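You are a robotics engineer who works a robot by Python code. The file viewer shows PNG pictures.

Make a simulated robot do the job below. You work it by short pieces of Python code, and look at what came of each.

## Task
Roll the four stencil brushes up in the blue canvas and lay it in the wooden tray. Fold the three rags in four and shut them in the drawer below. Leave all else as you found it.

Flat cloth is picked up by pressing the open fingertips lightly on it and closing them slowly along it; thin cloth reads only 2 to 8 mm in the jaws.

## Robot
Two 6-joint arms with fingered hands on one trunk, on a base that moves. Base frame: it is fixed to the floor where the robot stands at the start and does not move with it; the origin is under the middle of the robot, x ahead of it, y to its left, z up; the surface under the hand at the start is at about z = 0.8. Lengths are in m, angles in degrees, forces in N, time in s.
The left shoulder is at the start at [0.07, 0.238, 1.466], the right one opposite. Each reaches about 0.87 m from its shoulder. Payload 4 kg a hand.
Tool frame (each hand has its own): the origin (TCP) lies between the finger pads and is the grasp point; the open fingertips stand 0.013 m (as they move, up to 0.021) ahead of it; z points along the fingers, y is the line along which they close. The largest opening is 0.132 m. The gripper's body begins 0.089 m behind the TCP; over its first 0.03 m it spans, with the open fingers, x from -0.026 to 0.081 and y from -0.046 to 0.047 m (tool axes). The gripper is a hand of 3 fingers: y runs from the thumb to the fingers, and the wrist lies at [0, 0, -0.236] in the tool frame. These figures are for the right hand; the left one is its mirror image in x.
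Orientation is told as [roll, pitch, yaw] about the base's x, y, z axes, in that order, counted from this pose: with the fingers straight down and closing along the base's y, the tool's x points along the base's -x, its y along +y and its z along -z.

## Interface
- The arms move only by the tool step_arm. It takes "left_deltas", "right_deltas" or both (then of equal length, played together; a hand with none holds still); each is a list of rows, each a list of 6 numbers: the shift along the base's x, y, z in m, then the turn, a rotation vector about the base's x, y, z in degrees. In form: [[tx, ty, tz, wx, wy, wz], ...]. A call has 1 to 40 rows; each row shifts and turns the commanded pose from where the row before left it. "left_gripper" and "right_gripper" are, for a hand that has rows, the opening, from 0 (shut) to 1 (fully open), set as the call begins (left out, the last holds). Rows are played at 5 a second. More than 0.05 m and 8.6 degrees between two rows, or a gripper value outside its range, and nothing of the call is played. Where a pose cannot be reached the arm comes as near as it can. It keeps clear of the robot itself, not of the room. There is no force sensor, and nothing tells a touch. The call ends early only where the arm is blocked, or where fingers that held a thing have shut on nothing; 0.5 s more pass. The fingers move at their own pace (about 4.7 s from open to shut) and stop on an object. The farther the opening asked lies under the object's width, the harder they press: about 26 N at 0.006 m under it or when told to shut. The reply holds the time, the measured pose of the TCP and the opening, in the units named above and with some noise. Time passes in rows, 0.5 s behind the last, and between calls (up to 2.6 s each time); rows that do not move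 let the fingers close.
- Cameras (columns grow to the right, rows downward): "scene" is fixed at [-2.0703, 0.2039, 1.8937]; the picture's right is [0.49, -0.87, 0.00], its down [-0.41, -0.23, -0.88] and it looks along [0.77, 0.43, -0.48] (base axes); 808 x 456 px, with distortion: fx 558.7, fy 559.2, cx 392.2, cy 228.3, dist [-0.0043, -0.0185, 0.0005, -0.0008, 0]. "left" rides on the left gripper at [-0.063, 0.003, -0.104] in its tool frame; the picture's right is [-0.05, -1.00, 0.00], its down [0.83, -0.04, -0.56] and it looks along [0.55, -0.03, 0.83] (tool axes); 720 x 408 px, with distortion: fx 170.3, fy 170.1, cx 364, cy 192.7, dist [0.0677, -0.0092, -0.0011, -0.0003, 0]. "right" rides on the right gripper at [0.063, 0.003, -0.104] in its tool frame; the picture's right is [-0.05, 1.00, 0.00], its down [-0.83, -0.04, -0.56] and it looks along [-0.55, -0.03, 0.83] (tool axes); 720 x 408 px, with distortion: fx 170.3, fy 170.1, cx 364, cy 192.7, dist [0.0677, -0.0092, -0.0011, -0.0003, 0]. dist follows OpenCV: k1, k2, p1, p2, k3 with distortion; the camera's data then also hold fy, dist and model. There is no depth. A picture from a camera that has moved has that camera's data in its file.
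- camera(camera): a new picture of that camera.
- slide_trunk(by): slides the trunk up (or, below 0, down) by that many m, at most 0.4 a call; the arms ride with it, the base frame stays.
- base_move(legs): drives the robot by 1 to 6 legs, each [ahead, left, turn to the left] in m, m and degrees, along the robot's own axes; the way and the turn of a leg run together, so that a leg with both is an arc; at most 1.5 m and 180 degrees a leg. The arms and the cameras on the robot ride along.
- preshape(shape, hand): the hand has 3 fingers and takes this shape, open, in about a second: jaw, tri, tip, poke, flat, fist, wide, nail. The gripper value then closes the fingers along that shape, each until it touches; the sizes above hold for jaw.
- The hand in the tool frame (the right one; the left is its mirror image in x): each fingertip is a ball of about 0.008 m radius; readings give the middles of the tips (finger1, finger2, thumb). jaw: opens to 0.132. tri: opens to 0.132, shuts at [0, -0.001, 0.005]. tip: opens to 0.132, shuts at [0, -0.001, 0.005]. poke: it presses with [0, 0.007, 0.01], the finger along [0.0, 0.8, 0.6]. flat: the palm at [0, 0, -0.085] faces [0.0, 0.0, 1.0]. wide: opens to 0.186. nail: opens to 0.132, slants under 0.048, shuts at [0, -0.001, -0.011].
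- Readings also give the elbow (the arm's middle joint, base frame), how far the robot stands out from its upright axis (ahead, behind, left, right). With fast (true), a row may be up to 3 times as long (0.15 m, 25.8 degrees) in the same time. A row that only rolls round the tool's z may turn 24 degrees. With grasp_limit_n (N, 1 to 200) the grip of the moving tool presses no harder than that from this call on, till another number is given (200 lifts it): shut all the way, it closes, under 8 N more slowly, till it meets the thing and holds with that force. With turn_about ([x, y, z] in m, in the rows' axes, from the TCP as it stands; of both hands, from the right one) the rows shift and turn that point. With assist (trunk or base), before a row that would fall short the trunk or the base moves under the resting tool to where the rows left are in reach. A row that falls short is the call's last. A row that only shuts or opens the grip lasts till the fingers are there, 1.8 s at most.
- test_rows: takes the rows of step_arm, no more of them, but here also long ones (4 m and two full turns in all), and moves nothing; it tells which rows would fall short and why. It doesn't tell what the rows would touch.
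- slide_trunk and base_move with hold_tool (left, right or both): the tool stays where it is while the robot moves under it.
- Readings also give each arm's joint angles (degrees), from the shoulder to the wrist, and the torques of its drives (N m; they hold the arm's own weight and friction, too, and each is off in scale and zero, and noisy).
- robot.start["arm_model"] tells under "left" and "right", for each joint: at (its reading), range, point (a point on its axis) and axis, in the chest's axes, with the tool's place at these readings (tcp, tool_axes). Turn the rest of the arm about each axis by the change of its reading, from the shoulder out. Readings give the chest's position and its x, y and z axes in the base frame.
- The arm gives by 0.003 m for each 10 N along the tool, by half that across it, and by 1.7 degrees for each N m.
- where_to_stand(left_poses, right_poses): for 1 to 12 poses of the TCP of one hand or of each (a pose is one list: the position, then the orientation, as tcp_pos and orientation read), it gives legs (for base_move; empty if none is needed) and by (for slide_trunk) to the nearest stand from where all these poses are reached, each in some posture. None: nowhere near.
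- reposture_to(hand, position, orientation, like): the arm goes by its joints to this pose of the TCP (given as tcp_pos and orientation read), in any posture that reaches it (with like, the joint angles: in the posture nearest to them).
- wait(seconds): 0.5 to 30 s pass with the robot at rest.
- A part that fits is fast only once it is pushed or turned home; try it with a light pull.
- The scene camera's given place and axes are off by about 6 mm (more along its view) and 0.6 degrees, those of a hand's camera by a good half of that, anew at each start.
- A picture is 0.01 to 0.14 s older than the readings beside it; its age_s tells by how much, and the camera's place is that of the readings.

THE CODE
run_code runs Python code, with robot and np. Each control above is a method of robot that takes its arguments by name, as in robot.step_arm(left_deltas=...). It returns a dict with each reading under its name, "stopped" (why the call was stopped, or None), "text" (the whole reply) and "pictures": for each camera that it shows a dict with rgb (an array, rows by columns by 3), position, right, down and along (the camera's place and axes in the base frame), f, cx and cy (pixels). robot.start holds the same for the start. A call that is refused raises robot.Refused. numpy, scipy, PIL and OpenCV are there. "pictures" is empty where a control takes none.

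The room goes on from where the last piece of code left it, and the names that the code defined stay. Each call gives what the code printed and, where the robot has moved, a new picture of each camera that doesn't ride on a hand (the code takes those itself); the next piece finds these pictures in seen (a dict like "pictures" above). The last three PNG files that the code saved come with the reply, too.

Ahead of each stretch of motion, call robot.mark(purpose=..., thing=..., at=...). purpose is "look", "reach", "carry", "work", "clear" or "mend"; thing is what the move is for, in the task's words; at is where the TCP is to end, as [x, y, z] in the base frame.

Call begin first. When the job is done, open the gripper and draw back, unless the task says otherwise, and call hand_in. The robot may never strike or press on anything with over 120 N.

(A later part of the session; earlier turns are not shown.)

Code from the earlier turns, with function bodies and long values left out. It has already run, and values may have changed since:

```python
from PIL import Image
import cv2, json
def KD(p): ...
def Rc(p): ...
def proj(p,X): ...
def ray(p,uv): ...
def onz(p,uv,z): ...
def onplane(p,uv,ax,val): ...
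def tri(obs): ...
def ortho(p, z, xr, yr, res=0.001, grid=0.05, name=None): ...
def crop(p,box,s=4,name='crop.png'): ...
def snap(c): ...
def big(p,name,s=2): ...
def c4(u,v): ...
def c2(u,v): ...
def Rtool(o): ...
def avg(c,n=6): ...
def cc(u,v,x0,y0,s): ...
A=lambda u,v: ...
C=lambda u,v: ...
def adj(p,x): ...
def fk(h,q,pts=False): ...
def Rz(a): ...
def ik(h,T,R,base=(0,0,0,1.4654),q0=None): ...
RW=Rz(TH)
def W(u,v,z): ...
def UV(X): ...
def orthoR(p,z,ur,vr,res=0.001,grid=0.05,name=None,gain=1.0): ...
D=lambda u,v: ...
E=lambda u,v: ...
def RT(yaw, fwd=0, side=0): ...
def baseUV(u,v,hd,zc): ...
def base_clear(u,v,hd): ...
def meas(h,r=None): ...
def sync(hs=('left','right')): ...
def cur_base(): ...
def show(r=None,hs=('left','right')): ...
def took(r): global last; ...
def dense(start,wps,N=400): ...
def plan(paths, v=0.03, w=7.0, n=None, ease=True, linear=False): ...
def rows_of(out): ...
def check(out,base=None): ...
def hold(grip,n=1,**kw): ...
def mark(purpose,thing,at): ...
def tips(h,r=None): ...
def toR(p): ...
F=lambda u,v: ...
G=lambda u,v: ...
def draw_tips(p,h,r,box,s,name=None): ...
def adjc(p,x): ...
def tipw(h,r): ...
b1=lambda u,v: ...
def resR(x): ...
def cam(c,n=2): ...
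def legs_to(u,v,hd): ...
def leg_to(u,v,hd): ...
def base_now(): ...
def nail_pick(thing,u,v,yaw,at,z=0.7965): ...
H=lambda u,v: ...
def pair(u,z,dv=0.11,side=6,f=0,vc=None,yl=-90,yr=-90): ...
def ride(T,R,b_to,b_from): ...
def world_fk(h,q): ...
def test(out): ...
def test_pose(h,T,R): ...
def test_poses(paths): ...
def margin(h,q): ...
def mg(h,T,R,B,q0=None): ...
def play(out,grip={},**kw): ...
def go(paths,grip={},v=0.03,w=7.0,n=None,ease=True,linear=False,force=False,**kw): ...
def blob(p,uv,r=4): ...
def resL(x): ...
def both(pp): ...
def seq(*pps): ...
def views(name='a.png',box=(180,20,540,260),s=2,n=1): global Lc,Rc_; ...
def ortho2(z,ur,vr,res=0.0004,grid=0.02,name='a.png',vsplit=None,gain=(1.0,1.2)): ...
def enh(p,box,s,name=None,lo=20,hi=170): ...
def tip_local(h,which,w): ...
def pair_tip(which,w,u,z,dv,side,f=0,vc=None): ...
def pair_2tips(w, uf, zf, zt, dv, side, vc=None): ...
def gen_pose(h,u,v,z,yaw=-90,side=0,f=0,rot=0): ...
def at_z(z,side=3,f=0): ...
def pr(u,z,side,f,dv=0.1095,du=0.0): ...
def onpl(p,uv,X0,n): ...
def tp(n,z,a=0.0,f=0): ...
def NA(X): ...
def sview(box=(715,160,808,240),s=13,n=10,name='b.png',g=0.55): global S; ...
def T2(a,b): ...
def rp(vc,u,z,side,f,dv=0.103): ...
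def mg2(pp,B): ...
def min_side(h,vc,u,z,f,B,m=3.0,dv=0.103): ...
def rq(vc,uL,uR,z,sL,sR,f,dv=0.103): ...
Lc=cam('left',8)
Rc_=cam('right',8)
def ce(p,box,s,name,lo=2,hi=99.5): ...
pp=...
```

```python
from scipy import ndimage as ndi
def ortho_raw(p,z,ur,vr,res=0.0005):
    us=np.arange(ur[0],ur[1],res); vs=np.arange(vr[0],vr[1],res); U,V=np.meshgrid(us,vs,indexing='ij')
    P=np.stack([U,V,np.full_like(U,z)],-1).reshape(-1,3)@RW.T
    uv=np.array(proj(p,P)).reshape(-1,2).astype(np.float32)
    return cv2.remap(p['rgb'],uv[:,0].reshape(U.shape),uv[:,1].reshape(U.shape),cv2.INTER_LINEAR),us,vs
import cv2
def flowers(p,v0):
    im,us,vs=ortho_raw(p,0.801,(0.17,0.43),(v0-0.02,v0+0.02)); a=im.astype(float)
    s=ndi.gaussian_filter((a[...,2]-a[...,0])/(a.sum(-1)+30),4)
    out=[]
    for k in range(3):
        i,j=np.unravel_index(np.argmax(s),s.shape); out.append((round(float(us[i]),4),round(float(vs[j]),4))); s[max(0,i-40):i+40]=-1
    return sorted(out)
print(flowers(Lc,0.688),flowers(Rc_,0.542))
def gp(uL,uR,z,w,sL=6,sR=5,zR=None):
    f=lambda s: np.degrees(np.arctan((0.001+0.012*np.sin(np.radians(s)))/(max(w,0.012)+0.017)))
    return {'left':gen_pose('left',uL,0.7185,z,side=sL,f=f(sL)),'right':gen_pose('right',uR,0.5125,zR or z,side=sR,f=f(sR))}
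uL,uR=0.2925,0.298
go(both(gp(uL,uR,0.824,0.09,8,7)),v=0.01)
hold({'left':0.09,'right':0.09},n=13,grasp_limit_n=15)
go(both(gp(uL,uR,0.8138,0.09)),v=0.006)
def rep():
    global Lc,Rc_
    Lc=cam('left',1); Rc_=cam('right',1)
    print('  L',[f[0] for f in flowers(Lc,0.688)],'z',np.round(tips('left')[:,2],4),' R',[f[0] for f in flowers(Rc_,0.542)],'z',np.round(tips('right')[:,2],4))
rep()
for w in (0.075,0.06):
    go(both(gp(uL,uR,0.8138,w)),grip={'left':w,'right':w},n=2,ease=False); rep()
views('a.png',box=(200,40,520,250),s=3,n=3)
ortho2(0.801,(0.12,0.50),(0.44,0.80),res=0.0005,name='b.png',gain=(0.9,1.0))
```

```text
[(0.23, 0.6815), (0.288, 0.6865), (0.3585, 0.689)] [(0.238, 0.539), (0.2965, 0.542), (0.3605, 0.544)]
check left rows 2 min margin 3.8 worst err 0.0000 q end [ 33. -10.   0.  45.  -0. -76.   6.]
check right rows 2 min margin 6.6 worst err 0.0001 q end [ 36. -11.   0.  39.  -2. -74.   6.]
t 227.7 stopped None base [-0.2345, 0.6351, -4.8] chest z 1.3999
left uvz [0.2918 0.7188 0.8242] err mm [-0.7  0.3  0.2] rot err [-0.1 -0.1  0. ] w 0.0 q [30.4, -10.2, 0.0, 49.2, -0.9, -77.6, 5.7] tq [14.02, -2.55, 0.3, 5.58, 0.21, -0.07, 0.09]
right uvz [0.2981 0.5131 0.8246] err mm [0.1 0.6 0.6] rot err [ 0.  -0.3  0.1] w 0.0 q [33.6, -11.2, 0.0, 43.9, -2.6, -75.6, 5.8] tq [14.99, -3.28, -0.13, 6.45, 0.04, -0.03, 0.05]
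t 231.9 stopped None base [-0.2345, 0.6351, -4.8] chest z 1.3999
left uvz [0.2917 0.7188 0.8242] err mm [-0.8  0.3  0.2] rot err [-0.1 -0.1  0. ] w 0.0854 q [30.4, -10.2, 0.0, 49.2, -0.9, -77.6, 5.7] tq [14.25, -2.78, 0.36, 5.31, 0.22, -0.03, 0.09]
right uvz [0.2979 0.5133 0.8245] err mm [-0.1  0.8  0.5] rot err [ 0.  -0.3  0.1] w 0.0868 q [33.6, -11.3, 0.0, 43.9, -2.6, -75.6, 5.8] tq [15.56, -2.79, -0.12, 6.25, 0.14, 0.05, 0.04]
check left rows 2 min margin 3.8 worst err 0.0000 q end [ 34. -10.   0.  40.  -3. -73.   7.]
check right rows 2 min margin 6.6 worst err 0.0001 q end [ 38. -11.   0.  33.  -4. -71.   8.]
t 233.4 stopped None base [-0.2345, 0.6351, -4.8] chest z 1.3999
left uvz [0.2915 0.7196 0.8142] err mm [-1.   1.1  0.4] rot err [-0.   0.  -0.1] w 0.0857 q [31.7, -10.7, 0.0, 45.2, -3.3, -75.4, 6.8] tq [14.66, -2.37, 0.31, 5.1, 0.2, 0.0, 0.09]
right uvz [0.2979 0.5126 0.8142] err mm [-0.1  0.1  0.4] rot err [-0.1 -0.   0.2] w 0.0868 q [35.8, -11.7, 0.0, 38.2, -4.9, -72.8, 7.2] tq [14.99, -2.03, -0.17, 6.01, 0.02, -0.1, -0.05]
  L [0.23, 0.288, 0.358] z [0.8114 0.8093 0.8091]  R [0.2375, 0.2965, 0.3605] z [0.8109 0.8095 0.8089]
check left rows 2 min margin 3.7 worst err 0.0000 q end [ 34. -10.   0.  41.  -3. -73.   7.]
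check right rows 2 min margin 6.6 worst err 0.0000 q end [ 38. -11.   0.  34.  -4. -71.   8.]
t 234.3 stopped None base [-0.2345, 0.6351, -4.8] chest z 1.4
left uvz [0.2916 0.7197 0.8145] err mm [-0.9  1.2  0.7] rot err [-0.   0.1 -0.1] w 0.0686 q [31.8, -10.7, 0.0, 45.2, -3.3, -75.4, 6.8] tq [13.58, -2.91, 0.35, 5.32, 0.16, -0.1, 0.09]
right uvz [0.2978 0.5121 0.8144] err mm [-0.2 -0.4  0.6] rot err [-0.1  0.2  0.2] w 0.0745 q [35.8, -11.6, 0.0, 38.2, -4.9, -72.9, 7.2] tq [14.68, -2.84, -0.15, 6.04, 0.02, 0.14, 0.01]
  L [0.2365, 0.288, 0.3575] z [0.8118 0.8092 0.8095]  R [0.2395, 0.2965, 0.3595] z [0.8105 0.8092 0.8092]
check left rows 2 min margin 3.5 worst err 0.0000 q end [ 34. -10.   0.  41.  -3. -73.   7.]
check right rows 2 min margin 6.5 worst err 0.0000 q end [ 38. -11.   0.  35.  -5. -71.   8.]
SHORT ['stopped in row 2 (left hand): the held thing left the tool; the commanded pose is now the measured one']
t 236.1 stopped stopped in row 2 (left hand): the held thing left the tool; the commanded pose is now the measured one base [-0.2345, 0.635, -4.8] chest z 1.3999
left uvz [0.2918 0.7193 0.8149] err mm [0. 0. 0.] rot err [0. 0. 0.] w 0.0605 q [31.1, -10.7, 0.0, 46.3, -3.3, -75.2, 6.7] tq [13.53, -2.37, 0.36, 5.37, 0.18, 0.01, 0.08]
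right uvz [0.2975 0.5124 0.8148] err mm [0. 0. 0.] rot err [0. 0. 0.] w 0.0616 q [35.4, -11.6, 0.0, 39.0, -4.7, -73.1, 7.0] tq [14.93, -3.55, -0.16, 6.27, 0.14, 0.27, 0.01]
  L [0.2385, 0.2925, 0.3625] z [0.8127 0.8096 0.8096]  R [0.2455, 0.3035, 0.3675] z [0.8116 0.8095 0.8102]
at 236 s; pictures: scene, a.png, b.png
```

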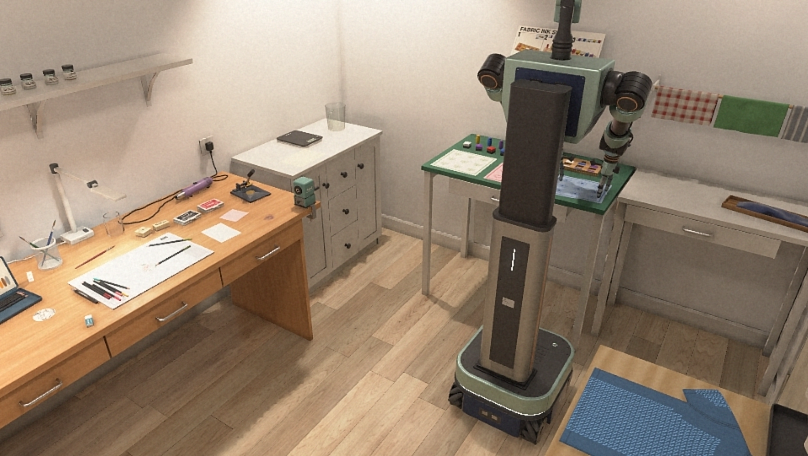

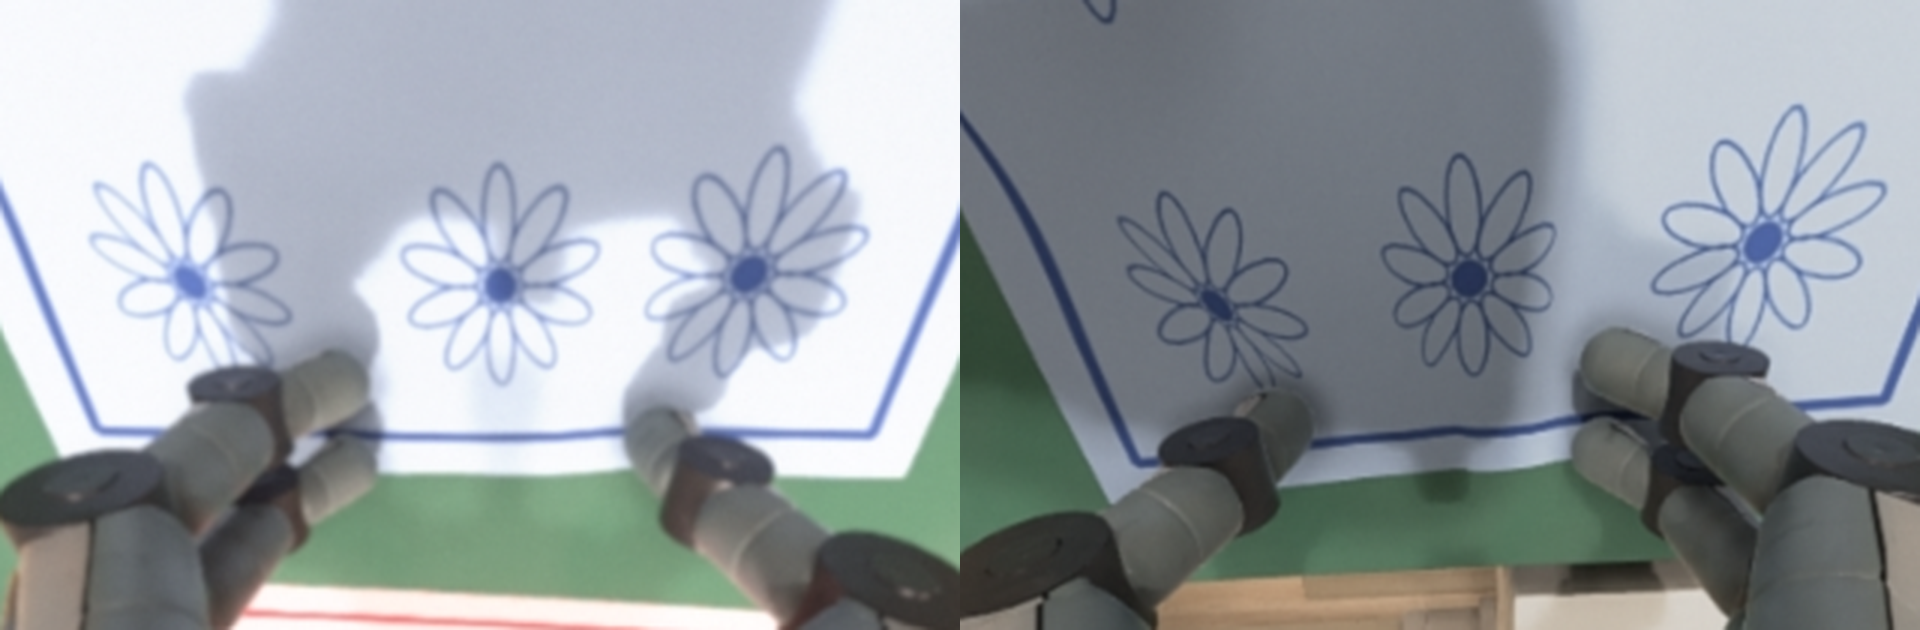

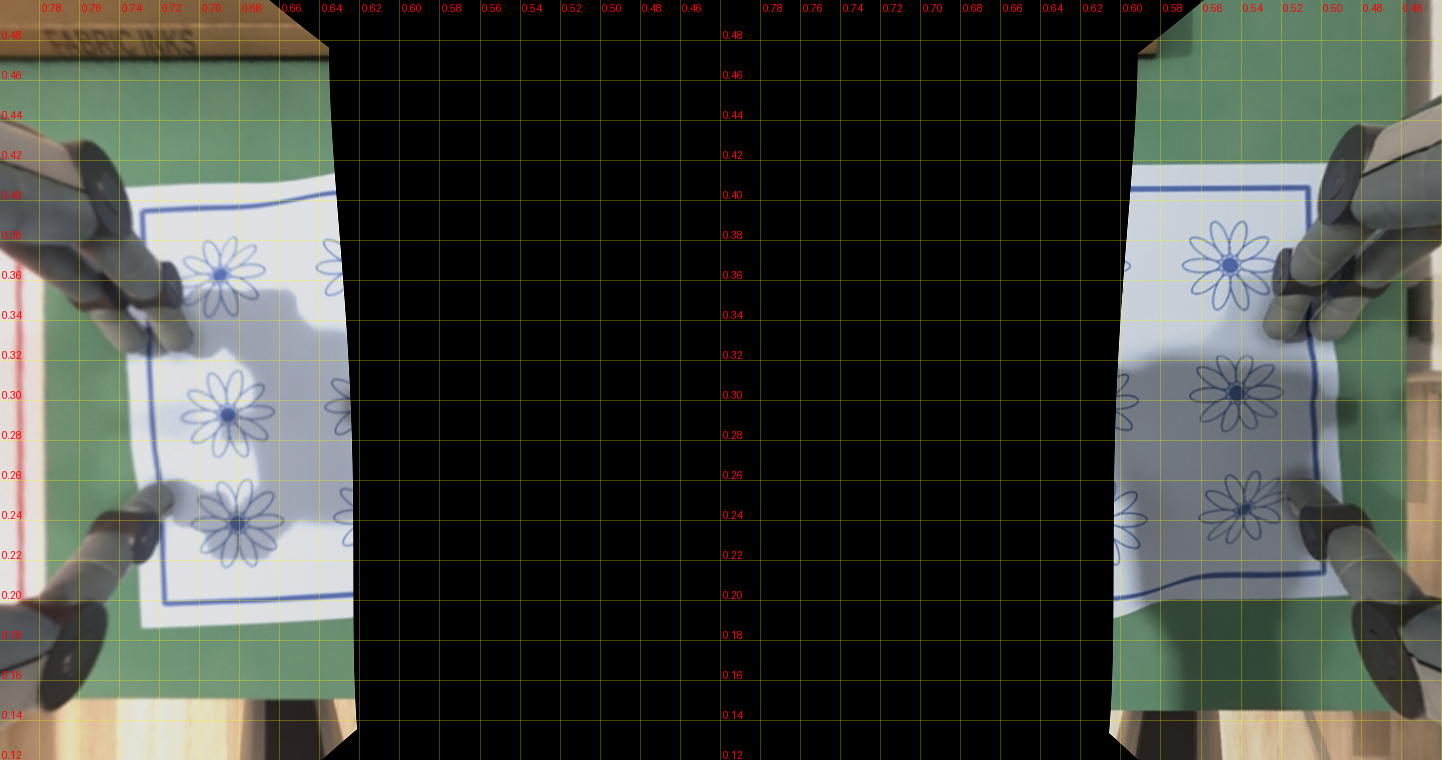

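```python
def gp2(uL,uR,z,fL,fR,sL=6,sR=5): return {'left':gen_pose('left',uL,0.7190,z,side=sL,f=fL),'right':gen_pose('right',uR,0.5125,z,side=sR,f=fR)}
uL,uR=0.292,0.2975
out=plan(seq(gp2(uL,uR,0.8118,1.2,1.0)),n=2,ease=False); play(out); show(); rep()
go(seq(gp2(uL,uR,0.8120,1.8,1.6),gp2(uL,uR,0.8125,3,2.8)),grip={'left':0.0,'right':0.0},n=12,ease=False,grasp_limit_n=30); rep()
print(tips('left')); print(tips('right'))
views('a.png',box=(200,40,520,250),s=3,n=3)
ortho2(0.801,(0.12,0.50),(0.44,0.80),res=0.0005,name='b.png',gain=(0.9,1.0))
```

```text
t 236.9 stopped None base [-0.2345, 0.6351, -4.8] chest z 1.4001
left uvz [0.2917 0.7192 0.8142] err mm [-0.3  0.2  2.4] rot err [ 0.3 -0.2 -0.1] w 0.0605 q [32.4, -10.8, 0.0, 43.9, -3.7, -74.7, 7.1] tq [13.75, -2.0, 0.33, 4.16, 0.17, 0.39, 0.12]
right uvz [0.2972 0.5125 0.8146] err mm [-0.3  0.   2.8] rot err [0.1 0.  0.2] w 0.0608 q [36.4, -11.5, 0.0, 37.1, -4.5, -72.4, 7.1] tq [14.12, -1.83, -0.15, 4.63, 0.06, 0.69, 0.03]
  L [0.2385, 0.2925, 0.362] z [0.8116 0.8087 0.8092]  R [0.2455, 0.3035, 0.3675] z [0.8113 0.8092 0.8105]
check left rows 12 min margin 2.9 worst err 0.0000 q end [ 32. -11.   0.  44.  -3. -73.   7.]
check right rows 12 min margin 5.7 worst err 0.0000 q end [ 36. -12.   0.  38.  -5. -71.   8.]
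t 239.8 stopped None base [-0.2344, 0.635, -4.8] chest z 1.4001
left uvz [0.2949 0.719  0.8167] err mm [2.9 0.  4.2] rot err [ 0.1 -0.6 -0.1] w 0.0157 q [30.6, -10.9, 0.0, 47.2, -4.0, -74.1, 6.5] tq [8.65, -2.94, 0.31, 2.56, 0.21, -0.84, 0.12]
right uvz [0.2957 0.5125 0.8164] err mm [-1.8  0.   3.9] rot err [ 0.2  0.3 -0.1] w 0.0106 q [33.7, -11.8, 0.0, 41.8, -5.1, -73.1, 7.0] tq [13.87, -2.8, -0.11, 5.17, 0.09, 1.53, 0.03]
  L [0.244, 0.2915, 0.3565] z [0.8121 0.8091 0.81  ]  R [0.255, 0.3015, 0.36] z [0.8117 0.8111 0.8104]
[[0.2951 0.7066 0.8121]
 [0.3025 0.73   0.8091]
 [0.2635 0.7183 0.81  ]]
[[0.2955 0.5256 0.8117]
 [0.3099 0.5013 0.8111]
 [0.2724 0.5129 0.8104]]
at 240 s; pictures: scene, a.png, b.png
```

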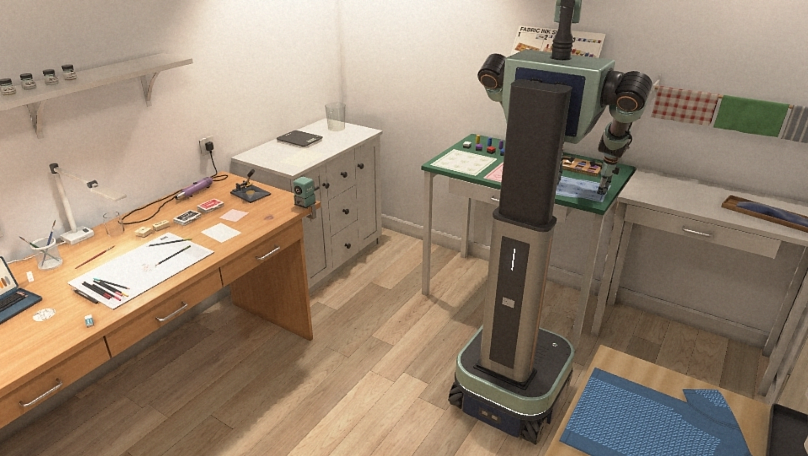

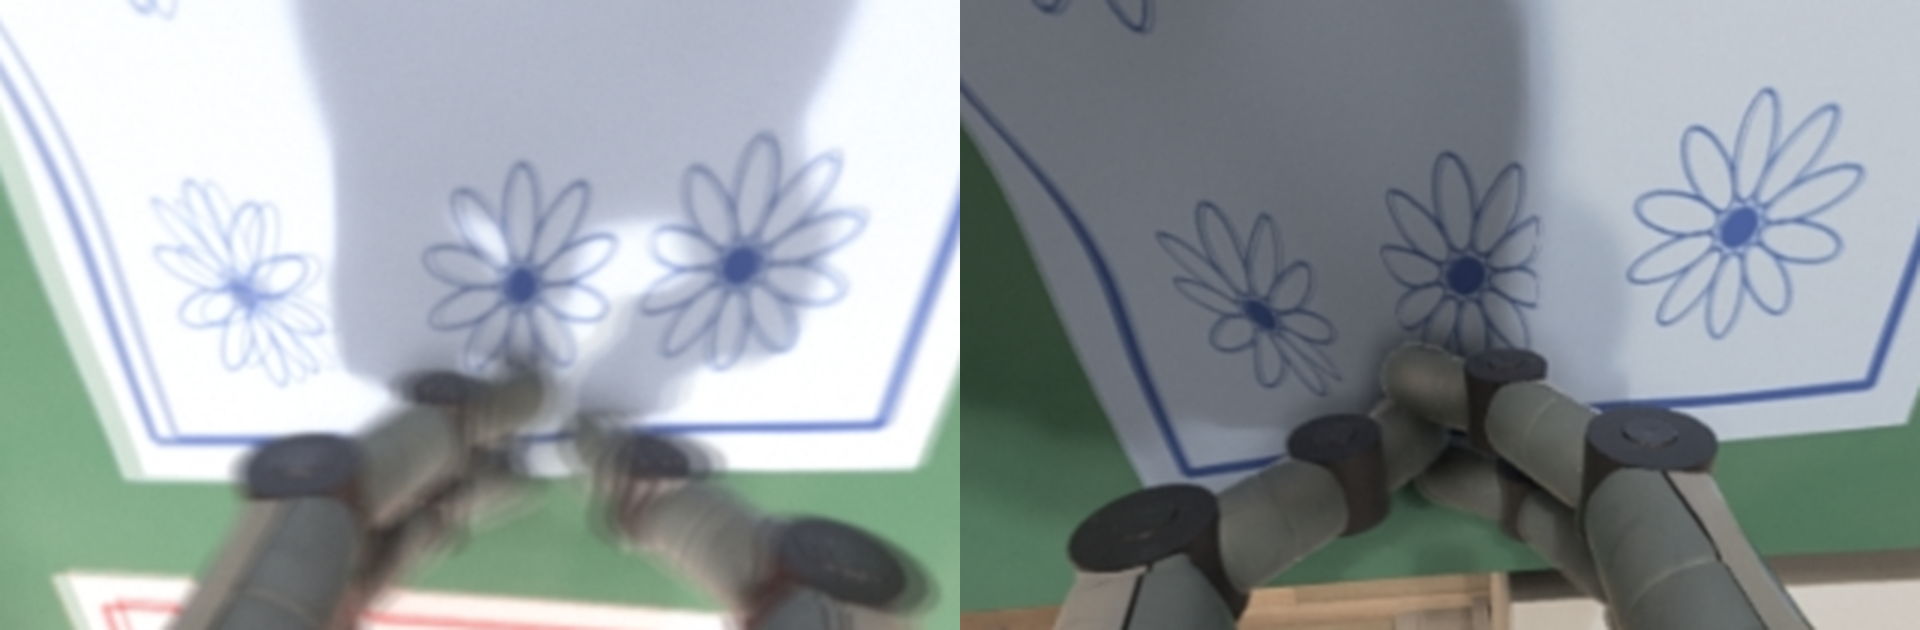

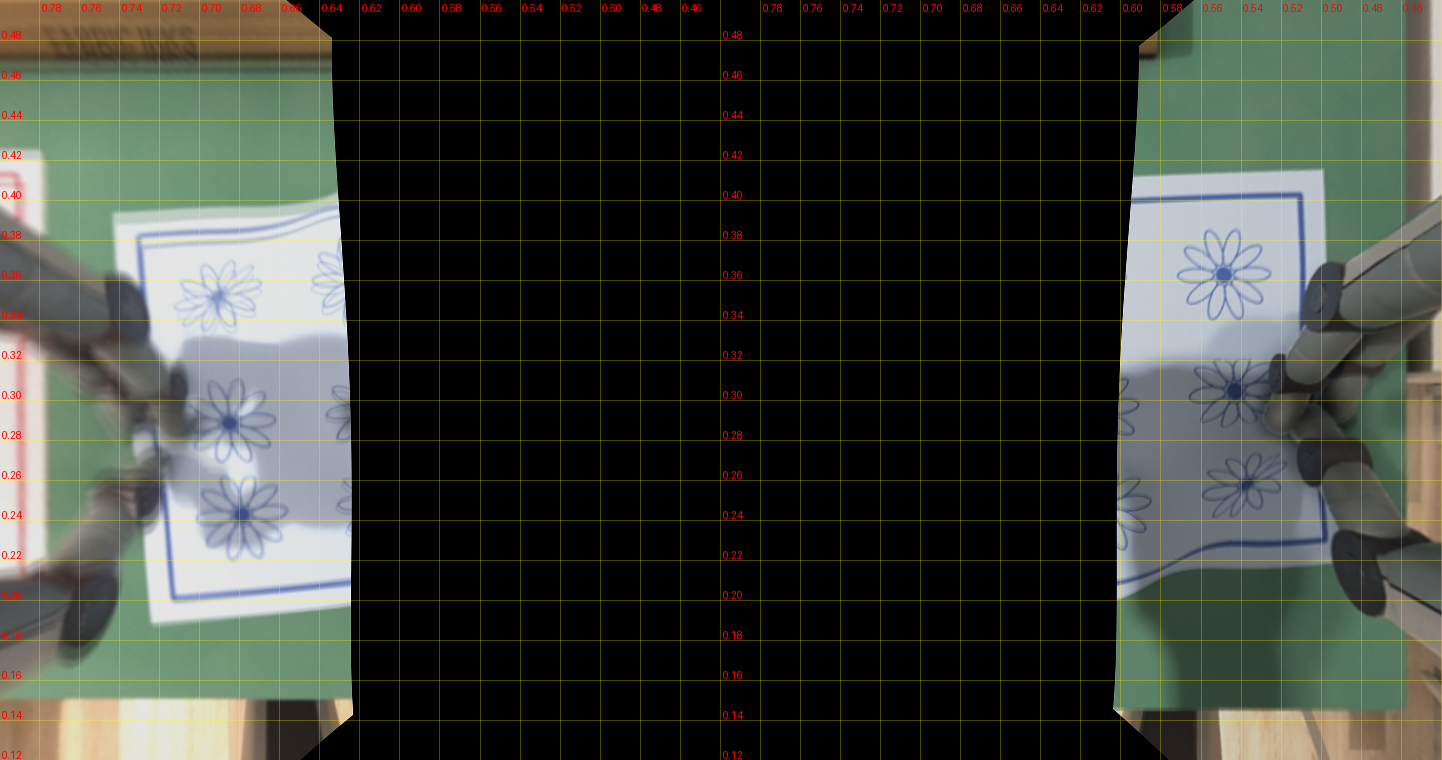

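```python
r=took(robot.wait(seconds=0.5)); show(); rep()
print(tips('left')); print(tips('right'))
Lc=cam('left',6); Rc_=cam('right',6)
ce(Rc_,(260,90,460,230),7,'a.png'); ce(Lc,(260,90,460,230),7,'b.png')
sview((540,160,630,220),14,8,'c.png',g=0.9)
```

```text
t 240.9 stopped None base [-0.2345, 0.6351, -4.8] chest z 1.4001
left uvz [0.2927 0.719  0.8152] err mm [ 0.7 -0.   2.7] rot err [-0.  -0.3 -0.2] w 0.0 q [30.2, -10.9, 0.0, 47.5, -4.0, -74.3, 6.5] tq [11.99, -3.09, 0.33, 3.41, 0.26, 0.05, 0.14]
right uvz [0.2978 0.5121 0.8151] err mm [ 0.3 -0.4  2.6] rot err [ 0.  -0.3 -0.1] w 0.0 q [33.4, -11.8, 0.0, 42.0, -5.5, -72.4, 7.0] tq [13.48, -3.27, -0.16, 4.4, 0.13, 0.08, 0.05]
  L [0.242, 0.2885, 0.3525] z [0.8117 0.8089 0.8107]  R [0.258, 0.3045, 0.363] z [0.81   0.8088 0.8104]
[[0.2932 0.7063 0.8117]
 [0.2941 0.7304 0.8089]
 [0.2776 0.7181 0.8107]]
[[0.2989 0.5241 0.81  ]
 [0.2995 0.5004 0.8088]
 [0.2884 0.5128 0.8104]]
at 241 s; pictures: scene, a.png, b.png, c.png
```

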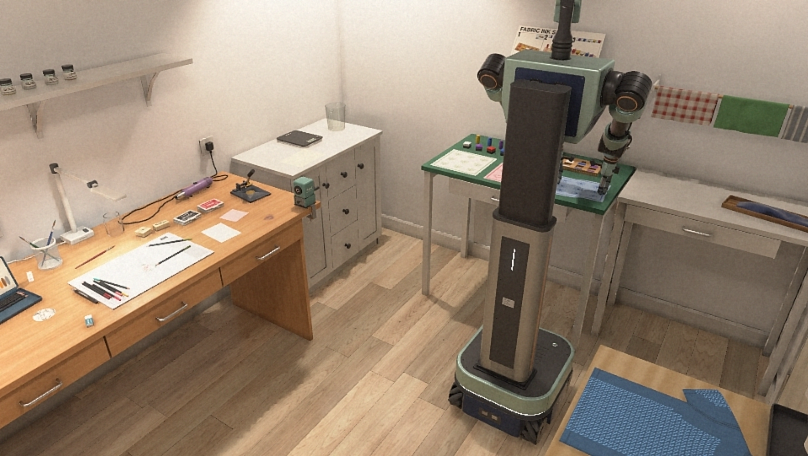

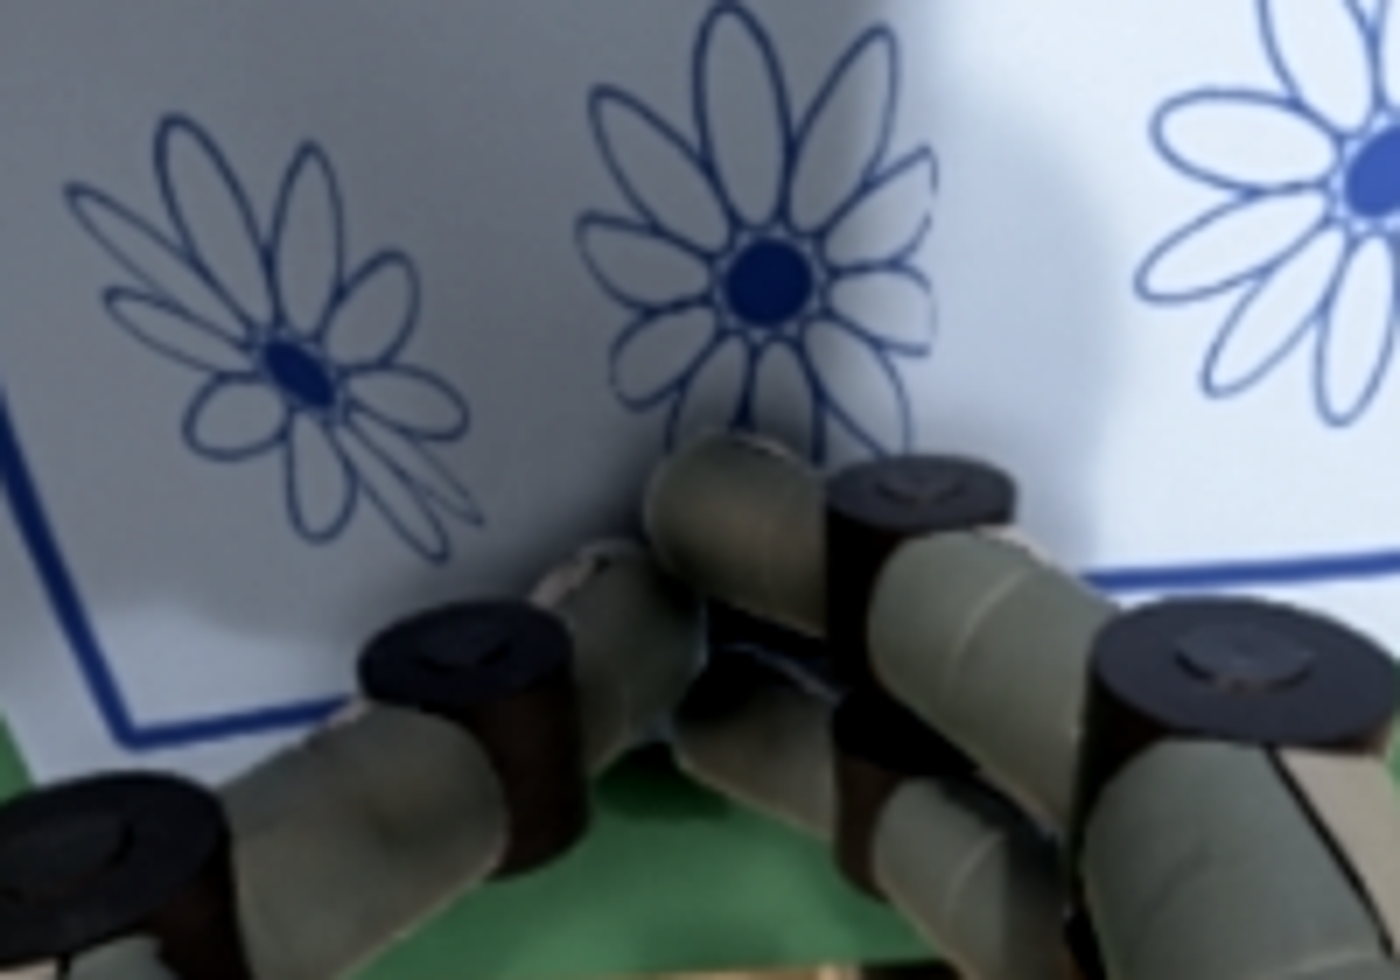

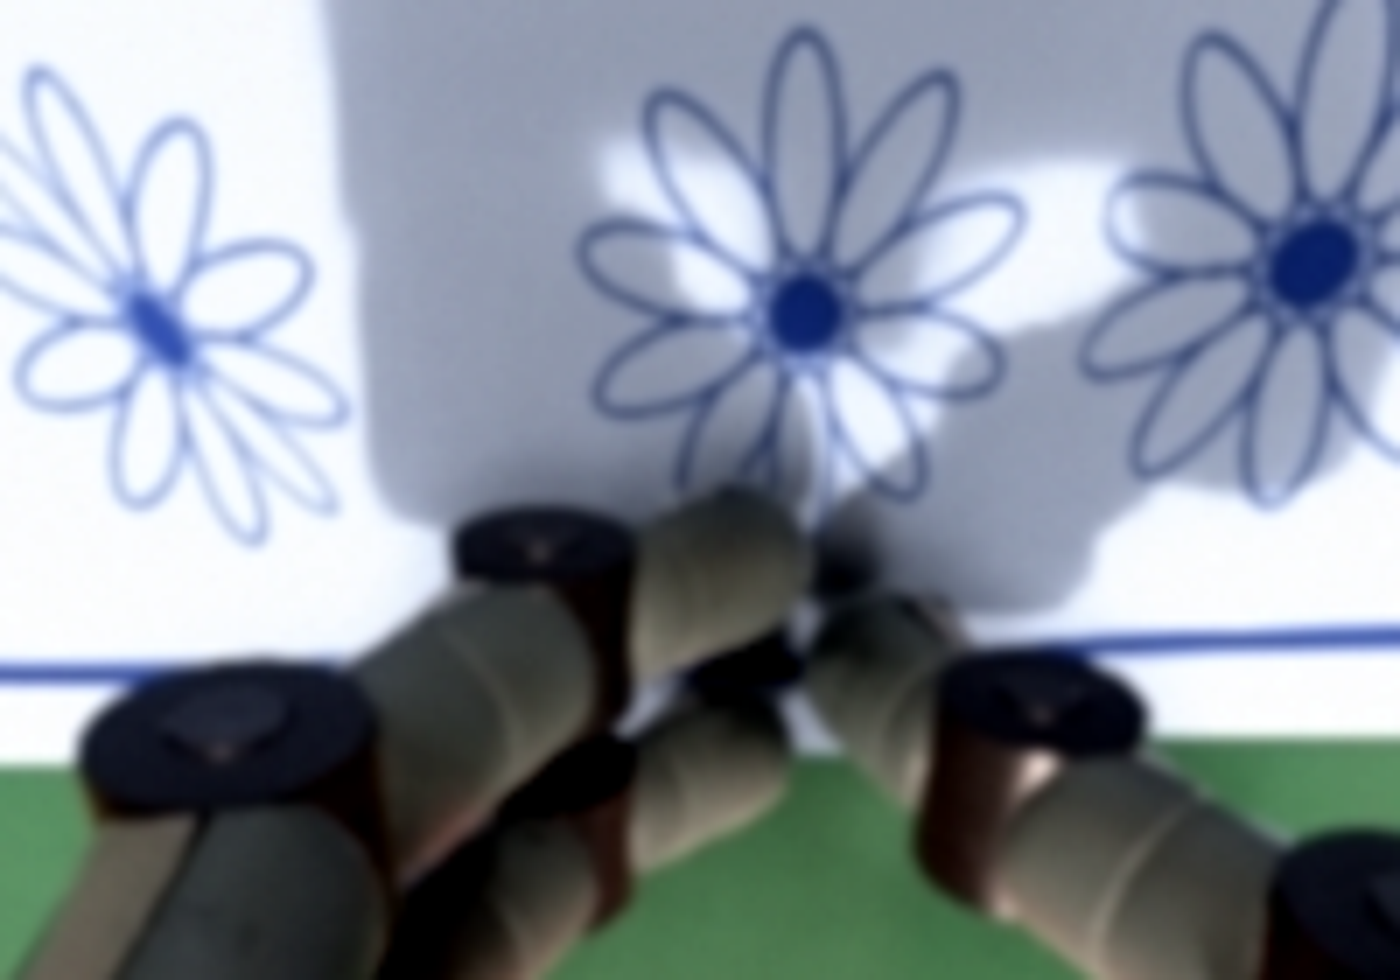

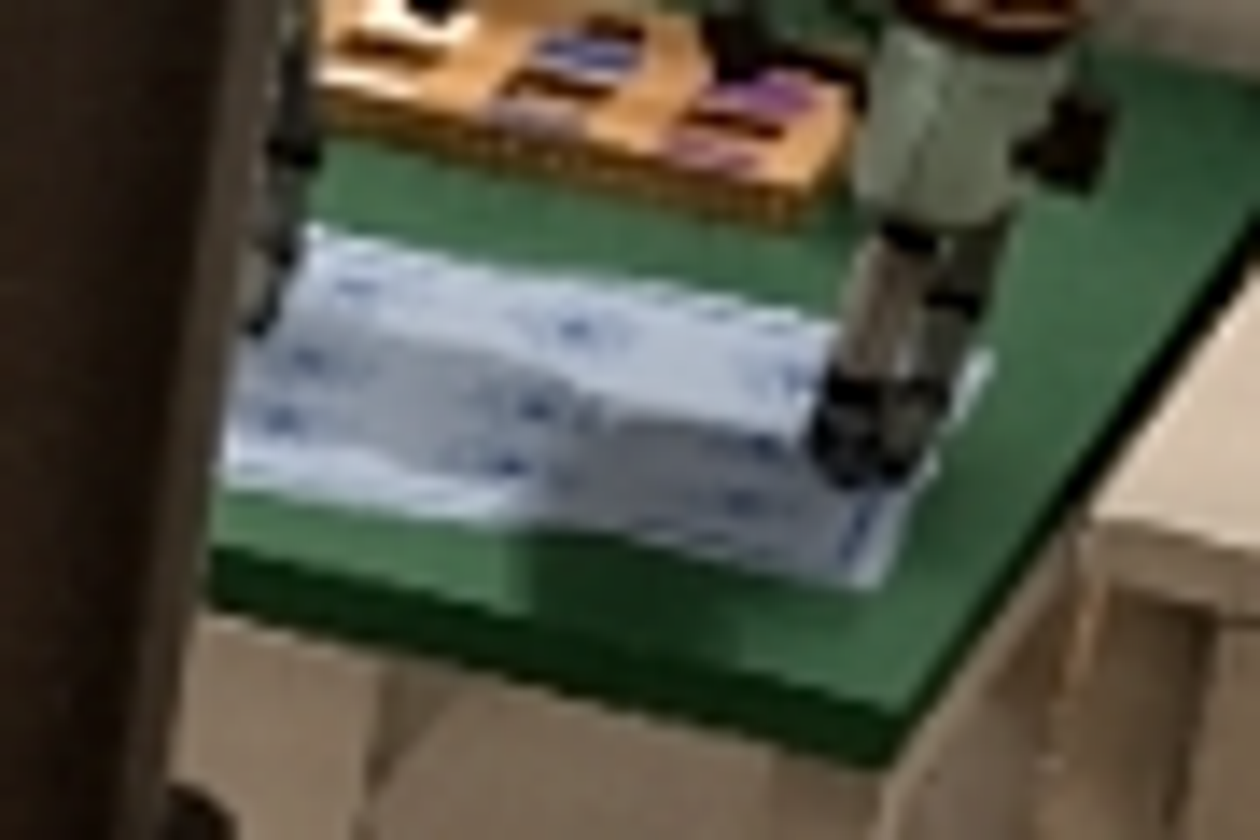

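```python
mark('work','blue rag',W(0.2975,0.5125,0.84))
go(seq(gp2(uL,uR,0.838,4,4,9,7)),v=0.008)
print(tips('left')); print(tips('right'))
views('a.png',box=(200,40,520,250),s=3,n=3)
ortho2(0.801,(0.12,0.50),(0.44,0.80),res=0.0005,name='b.png',gain=(0.9,1.0))
```

```text
check left rows 6 min margin 2.4 worst err 0.0001 q end [ 28. -10.   0.  54.  -0. -78.   5.]
check right rows 6 min margin 4.5 worst err 0.0001 q end [ 31. -12.   0.  50.  -3. -77.   6.]
t 242.6 stopped None base [-0.2345, 0.6351, -4.8] chest z 1.3999
left uvz [0.2918 0.7188 0.8382] err mm [-0.2 -0.2  0.2] rot err [-0.1 -0.1  0.1] w 0.0 q [26.9, -10.4, 0.0, 57.1, -0.5, -79.3, 4.8] tq [14.18, -2.26, 0.35, 5.16, 0.27, 0.09, 0.11]
right uvz [0.297  0.5129 0.838 ] err mm [-0.5  0.4  0. ] rot err [ 0.2 -0.2  0.3] w 0.0 q [29.4, -11.8, 0.0, 52.9, -3.5, -77.9, 4.8] tq [15.45, -2.67, -0.19, 6.23, 0.18, 0.16, 0.06]
[[0.296  0.7061 0.8351]
 [0.2967 0.7298 0.8325]
 [0.2867 0.7187 0.8341]]
[[0.3005 0.5256 0.8343]
 [0.301  0.5022 0.8318]
 [0.2921 0.5132 0.8352]]
at 243 s; pictures: scene, a.png, b.png
```

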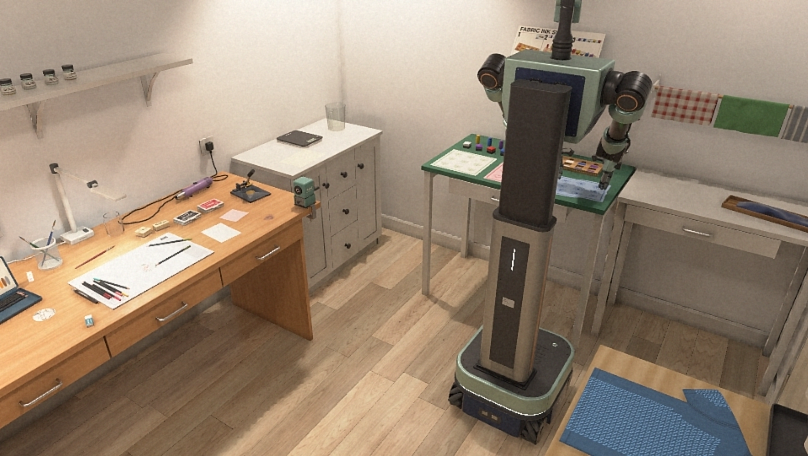

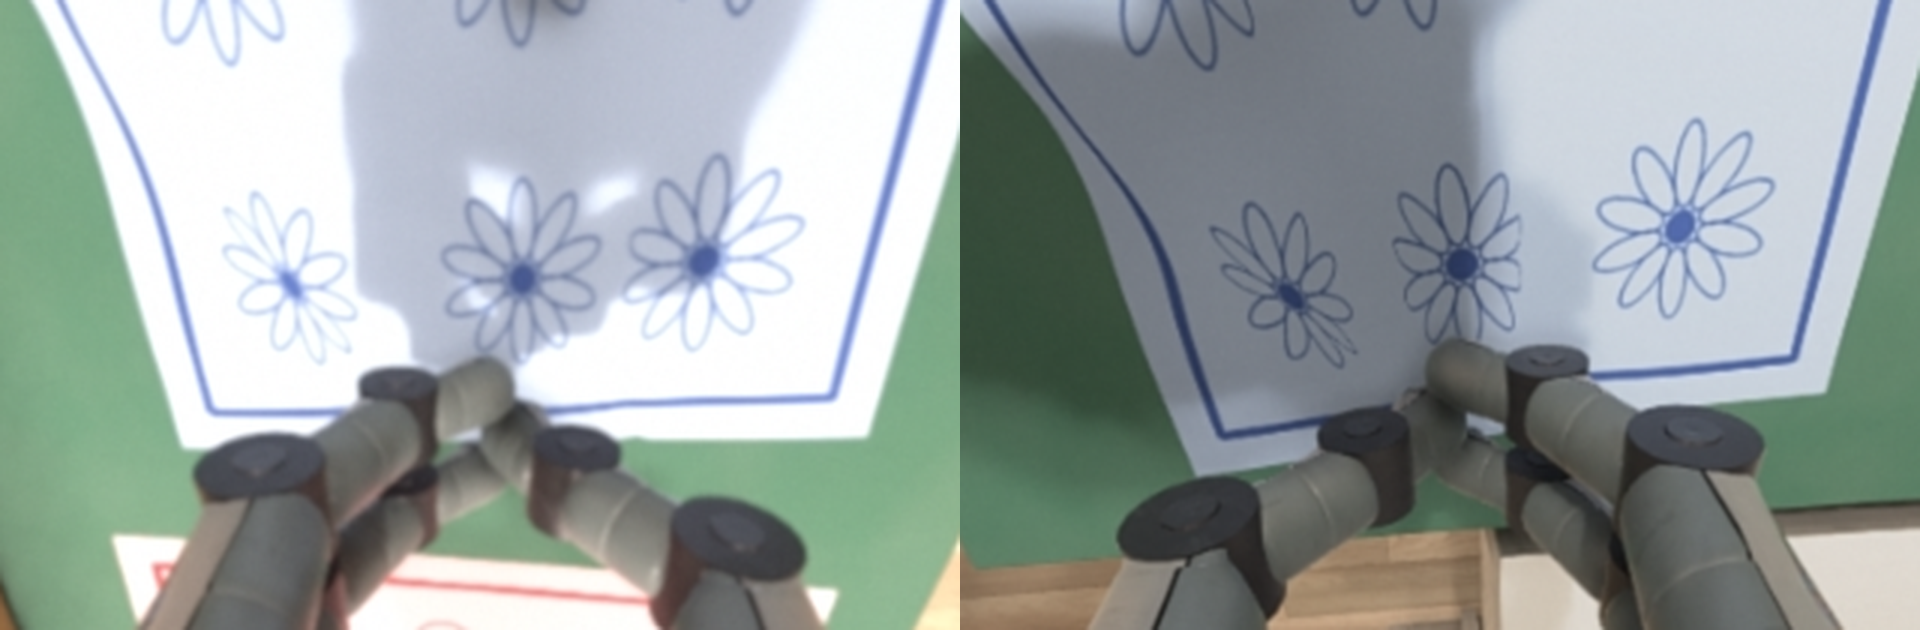

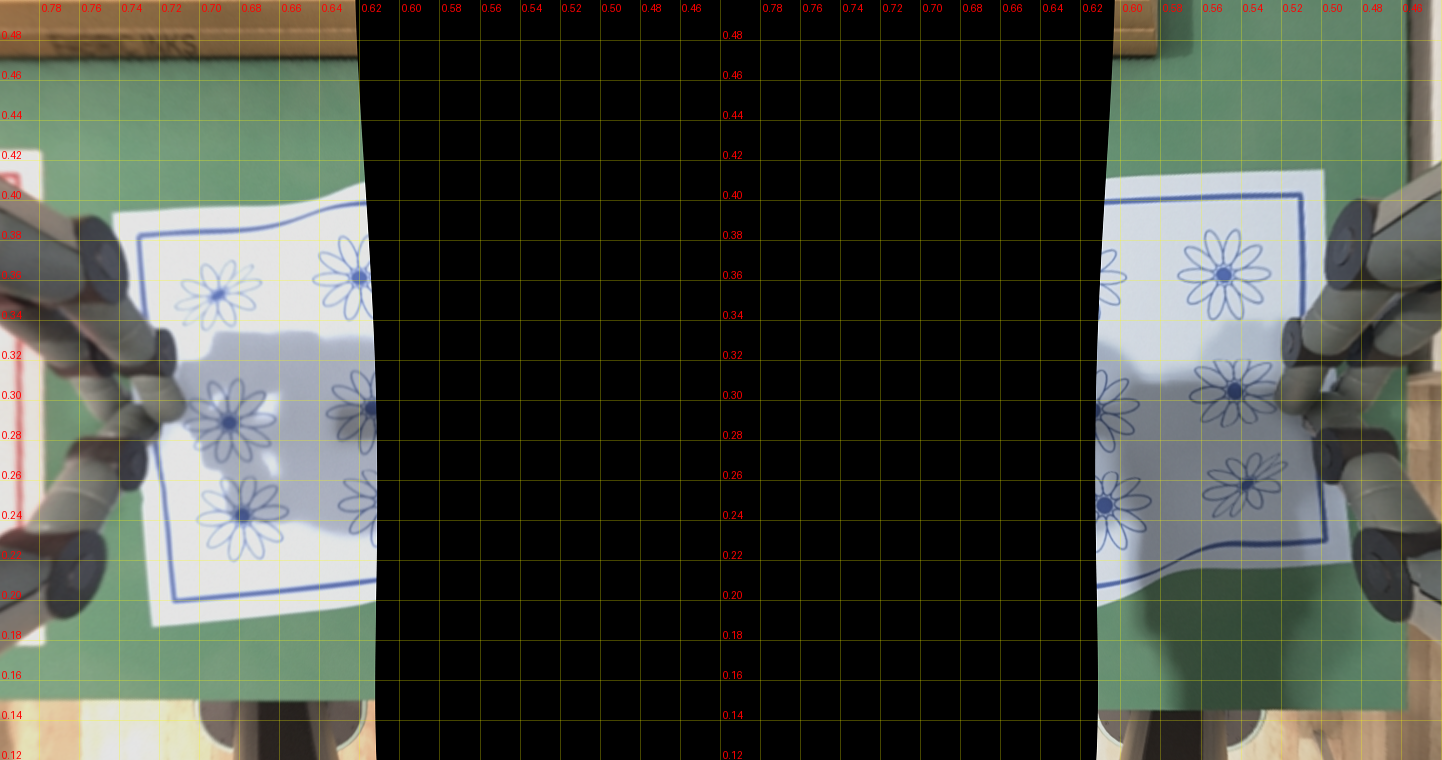

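```python
def fing(h,u,v,z,f,side,w,rot=0):
    # pose with the outer finger's ball at (u,.,z) and the thumb's line at v
    _,R=gen_pose(h,0,0,0,side=side,f=f,rot=rot); xo=-0.012 if h=='right' else 0.012
    off=RW.T@R@np.array([xo,w/2+0.008,0.005]); mid=RW.T@R@np.array([0,0,0.005])
    return (W(u-off[0],v-mid[1],z-off[2]),R)
B=cur_base()
for nm,(uL,uR,f,w) in dict(press=(0.21,0.241,0,0.06),mid=(0.18,0.19,20,0.06),end=(0.148,0.148,45,0.035),end60=(0.148,0.148,60,0.035)).items():
    o=[]
    for h,u,v in (('left',uL,0.699),('right',uR,0.510)):
        s=next((s for s in range(0,40) if mg(h,*fing(h,u,v,0.8085,f,s,w),B)>=3),None); o.append((s,None if s is None else np.round(ik(h,*fing(h,u,v,0.8085,f,s,w),B)[0]).tolist()))
    print(nm,o)
for nm,(u,z,f) in dict(top=(0.13,1.05,35),far=(0.29,0.93,20),end=(0.165,0.82,35)).items():
    print(nm,[next((s for s in range(0,40) if mg(h,*gen_pose(h,u,v,z,side=s,f=f),B)>=3),None) for h,v in (('left',0.712),('right',0.512))])
```

```text
press [(26, [7.0, -6.0, 0.0, 78.0, 20.0, -85.0, -1.0]), (17, [13.0, -8.0, 0.0, 71.0, 9.0, -85.0, 1.0])]
mid [(28, [-11.0, -6.0, 0.0, 91.0, 25.0, -64.0, -14.0]), (21, [-9.0, -8.0, 0.0, 92.0, 15.0, -65.0, -11.0])]
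end [(28, [-23.0, -6.0, 0.0, 90.0, 48.0, -35.0, -49.0]), (21, [-24.0, -8.0, 0.0, 92.0, 37.0, -31.0, -41.0])]
end60 [(26, [-23.0, -7.0, 0.0, 79.0, 91.0, -25.0, -98.0]), (18, [-24.0, -9.0, 0.0, 81.0, 91.0, -17.0, -100.0])]
top [33, 31]
far [24, 21]
end [26, 22]
at 243 s; pictures: none, as the robot has not moved
```

```python
for zc in (1.36,1.40,1.44):
  for ub in (-0.36,-0.40,-0.44):
    B=baseUV(ub,0.612,0,zc); row=[]
    for nm,(u,f,w) in dict(press=(0.20,22,0.065),pressR=(0.241,3,0.06),end=(0.148,45,0.035)).items():
        row.append((nm,[next((s for s in range(0,40,1) if mg(h,*fing(h,u,v,0.8085,f,s,w),B)>=3),None) for h,v in (('left',0.72),('right',0.51))]))
    for nm,(u,z,f) in dict(top=(0.13,1.03,35),far=(0.29,0.93,30),end=(0.165,0.82,35)).items():
        row.append((nm,[next((s for s in range(0,40) if mg(h,*gen_pose(h,u,v,z,side=s,f=f),B)>=3),None) for h,v in (('left',0.72),('right',0.51))]))
    print(zc,ub,row)
```

```text
1.36 -0.36 [('press', [21, 19]), ('pressR', [13, 9]), ('end', [23, 21]), ('top', [29, 29]), ('far', [19, 17]), ('end', [23, 21])]
1.36 -0.4 [('press', [20, 18]), ('pressR', [1, 0]), ('end', [22, 20]), ('top', [28, 27]), ('far', [12, 8]), ('end', [22, 20])]
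1.36 -0.44 [('press', [19, 16]), ('pressR', [None, None]), ('end', [21, 18]), ('top', [26, 26]), ('far', [2, 0]), ('end', [20, 18])]
1.4 -0.36 [('press', [20, 18]), ('pressR', [10, 3]), ('end', [21, 19]), ('top', [28, 28]), ('far', [18, 16]), ('end', [21, 19])]
1.4 -0.4 [('press', [19, 16]), ('pressR', [2, 3]), ('end', [20, 18]), ('top', [27, 26]), ('far', [10, 6]), ('end', [20, 18])]
1.4 -0.44 [('press', [16, 12]), ('pressR', [None, None]), ('end', [19, 16]), ('top', [26, 25]), ('far', [0, 0]), ('end', [19, 16])]
1.44 -0.36 [('press', [19, 16]), ('pressR', [0, 0]), ('end', [19, 17]), ('top', [27, 27]), ('far', [17, 14]), ('end', [20, 17])]
1.44 -0.4 [('press', [17, 14]), ('pressR', [None, None]), ('end', [18, 16]), ('top', [26, 25]), ('far', [8, 2]), ('end', [19, 16])]
1.44 -0.44 [('press', [10, 4]), ('pressR', [None, None]), ('end', [17, 14]), ('top', [25, 24]), ('far', [0, 0]), ('end', [17, 14])]
at 243 s; pictures: none, as the robot has not moved
```

```python
mark('reach','near edge of the blue rag',W(0.21,0.505,0.815))
r=took(robot.base_move(legs=[leg_to(-0.372,0.585,0)])); sync(); print(r['stopped'],base_now()); show()
B=cur_base()
for nm,(uL,uR,fL,fR,w) in dict(press=(0.21,0.241,12,0,0.06),mid=(0.18,0.19,25,20,0.06),end=(0.148,0.148,45,45,0.035)).items():
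    print(nm,[next((s for s in range(0,40) if mg(h,*fing(h,u,v,0.8085,f,s,w),B)>=3),None) for h,u,v,f in (('left',uL,0.703,fL),('right',uR,0.506,fR))])
for nm,(u,z,f,dv) in dict(top=(0.13,1.03,35,-0.05),far=(0.29,0.93,25,-0.055),end=(0.165,0.82,35,-0.055)).items():
    print(nm,[next((s for s in range(0,45) if mg(h,*gen_pose(h,u,v+dv,z,side=s,f=f),B)>=3),None) for h,v in (('left',0.703),('right',0.506))])
views('a.png',box=(120,0,600,330),s=2,n=2)
ortho2(0.801,(0.10,0.44),(0.44,0.80),res=0.0005,name='b.png',gain=(0.9,1.0))
```

```text
None [-0.3683  0.5865 -0.4   ]
t 245.0 stopped None base [-0.3233, 0.6125, -4.7] chest z 1.4
left uvz [0.2024 0.6924 0.8378] err mm [0. 0. 0.] rot err [0. 0. 0.] w 0.0 q [27.1, -10.3, 0.0, 56.7, -0.5, -79.2, 4.8] tq [14.04, -2.31, 0.36, 5.27, 0.32, 0.08, 0.12]
right uvz [0.2087 0.4862 0.8377] err mm [0. 0. 0.] rot err [0. 0. 0.] w 0.0 q [29.6, -11.8, 0.0, 52.5, -3.4, -77.8, 4.8] tq [15.3, -2.49, -0.18, 6.26, 0.23, 0.16, 0.06]
press [16, 0]
mid [18, 23]
end [18, 24]
top [38, 21]
far [23, 3]
end [32, 12]
at 246 s; pictures: scene, a.png, b.png
```

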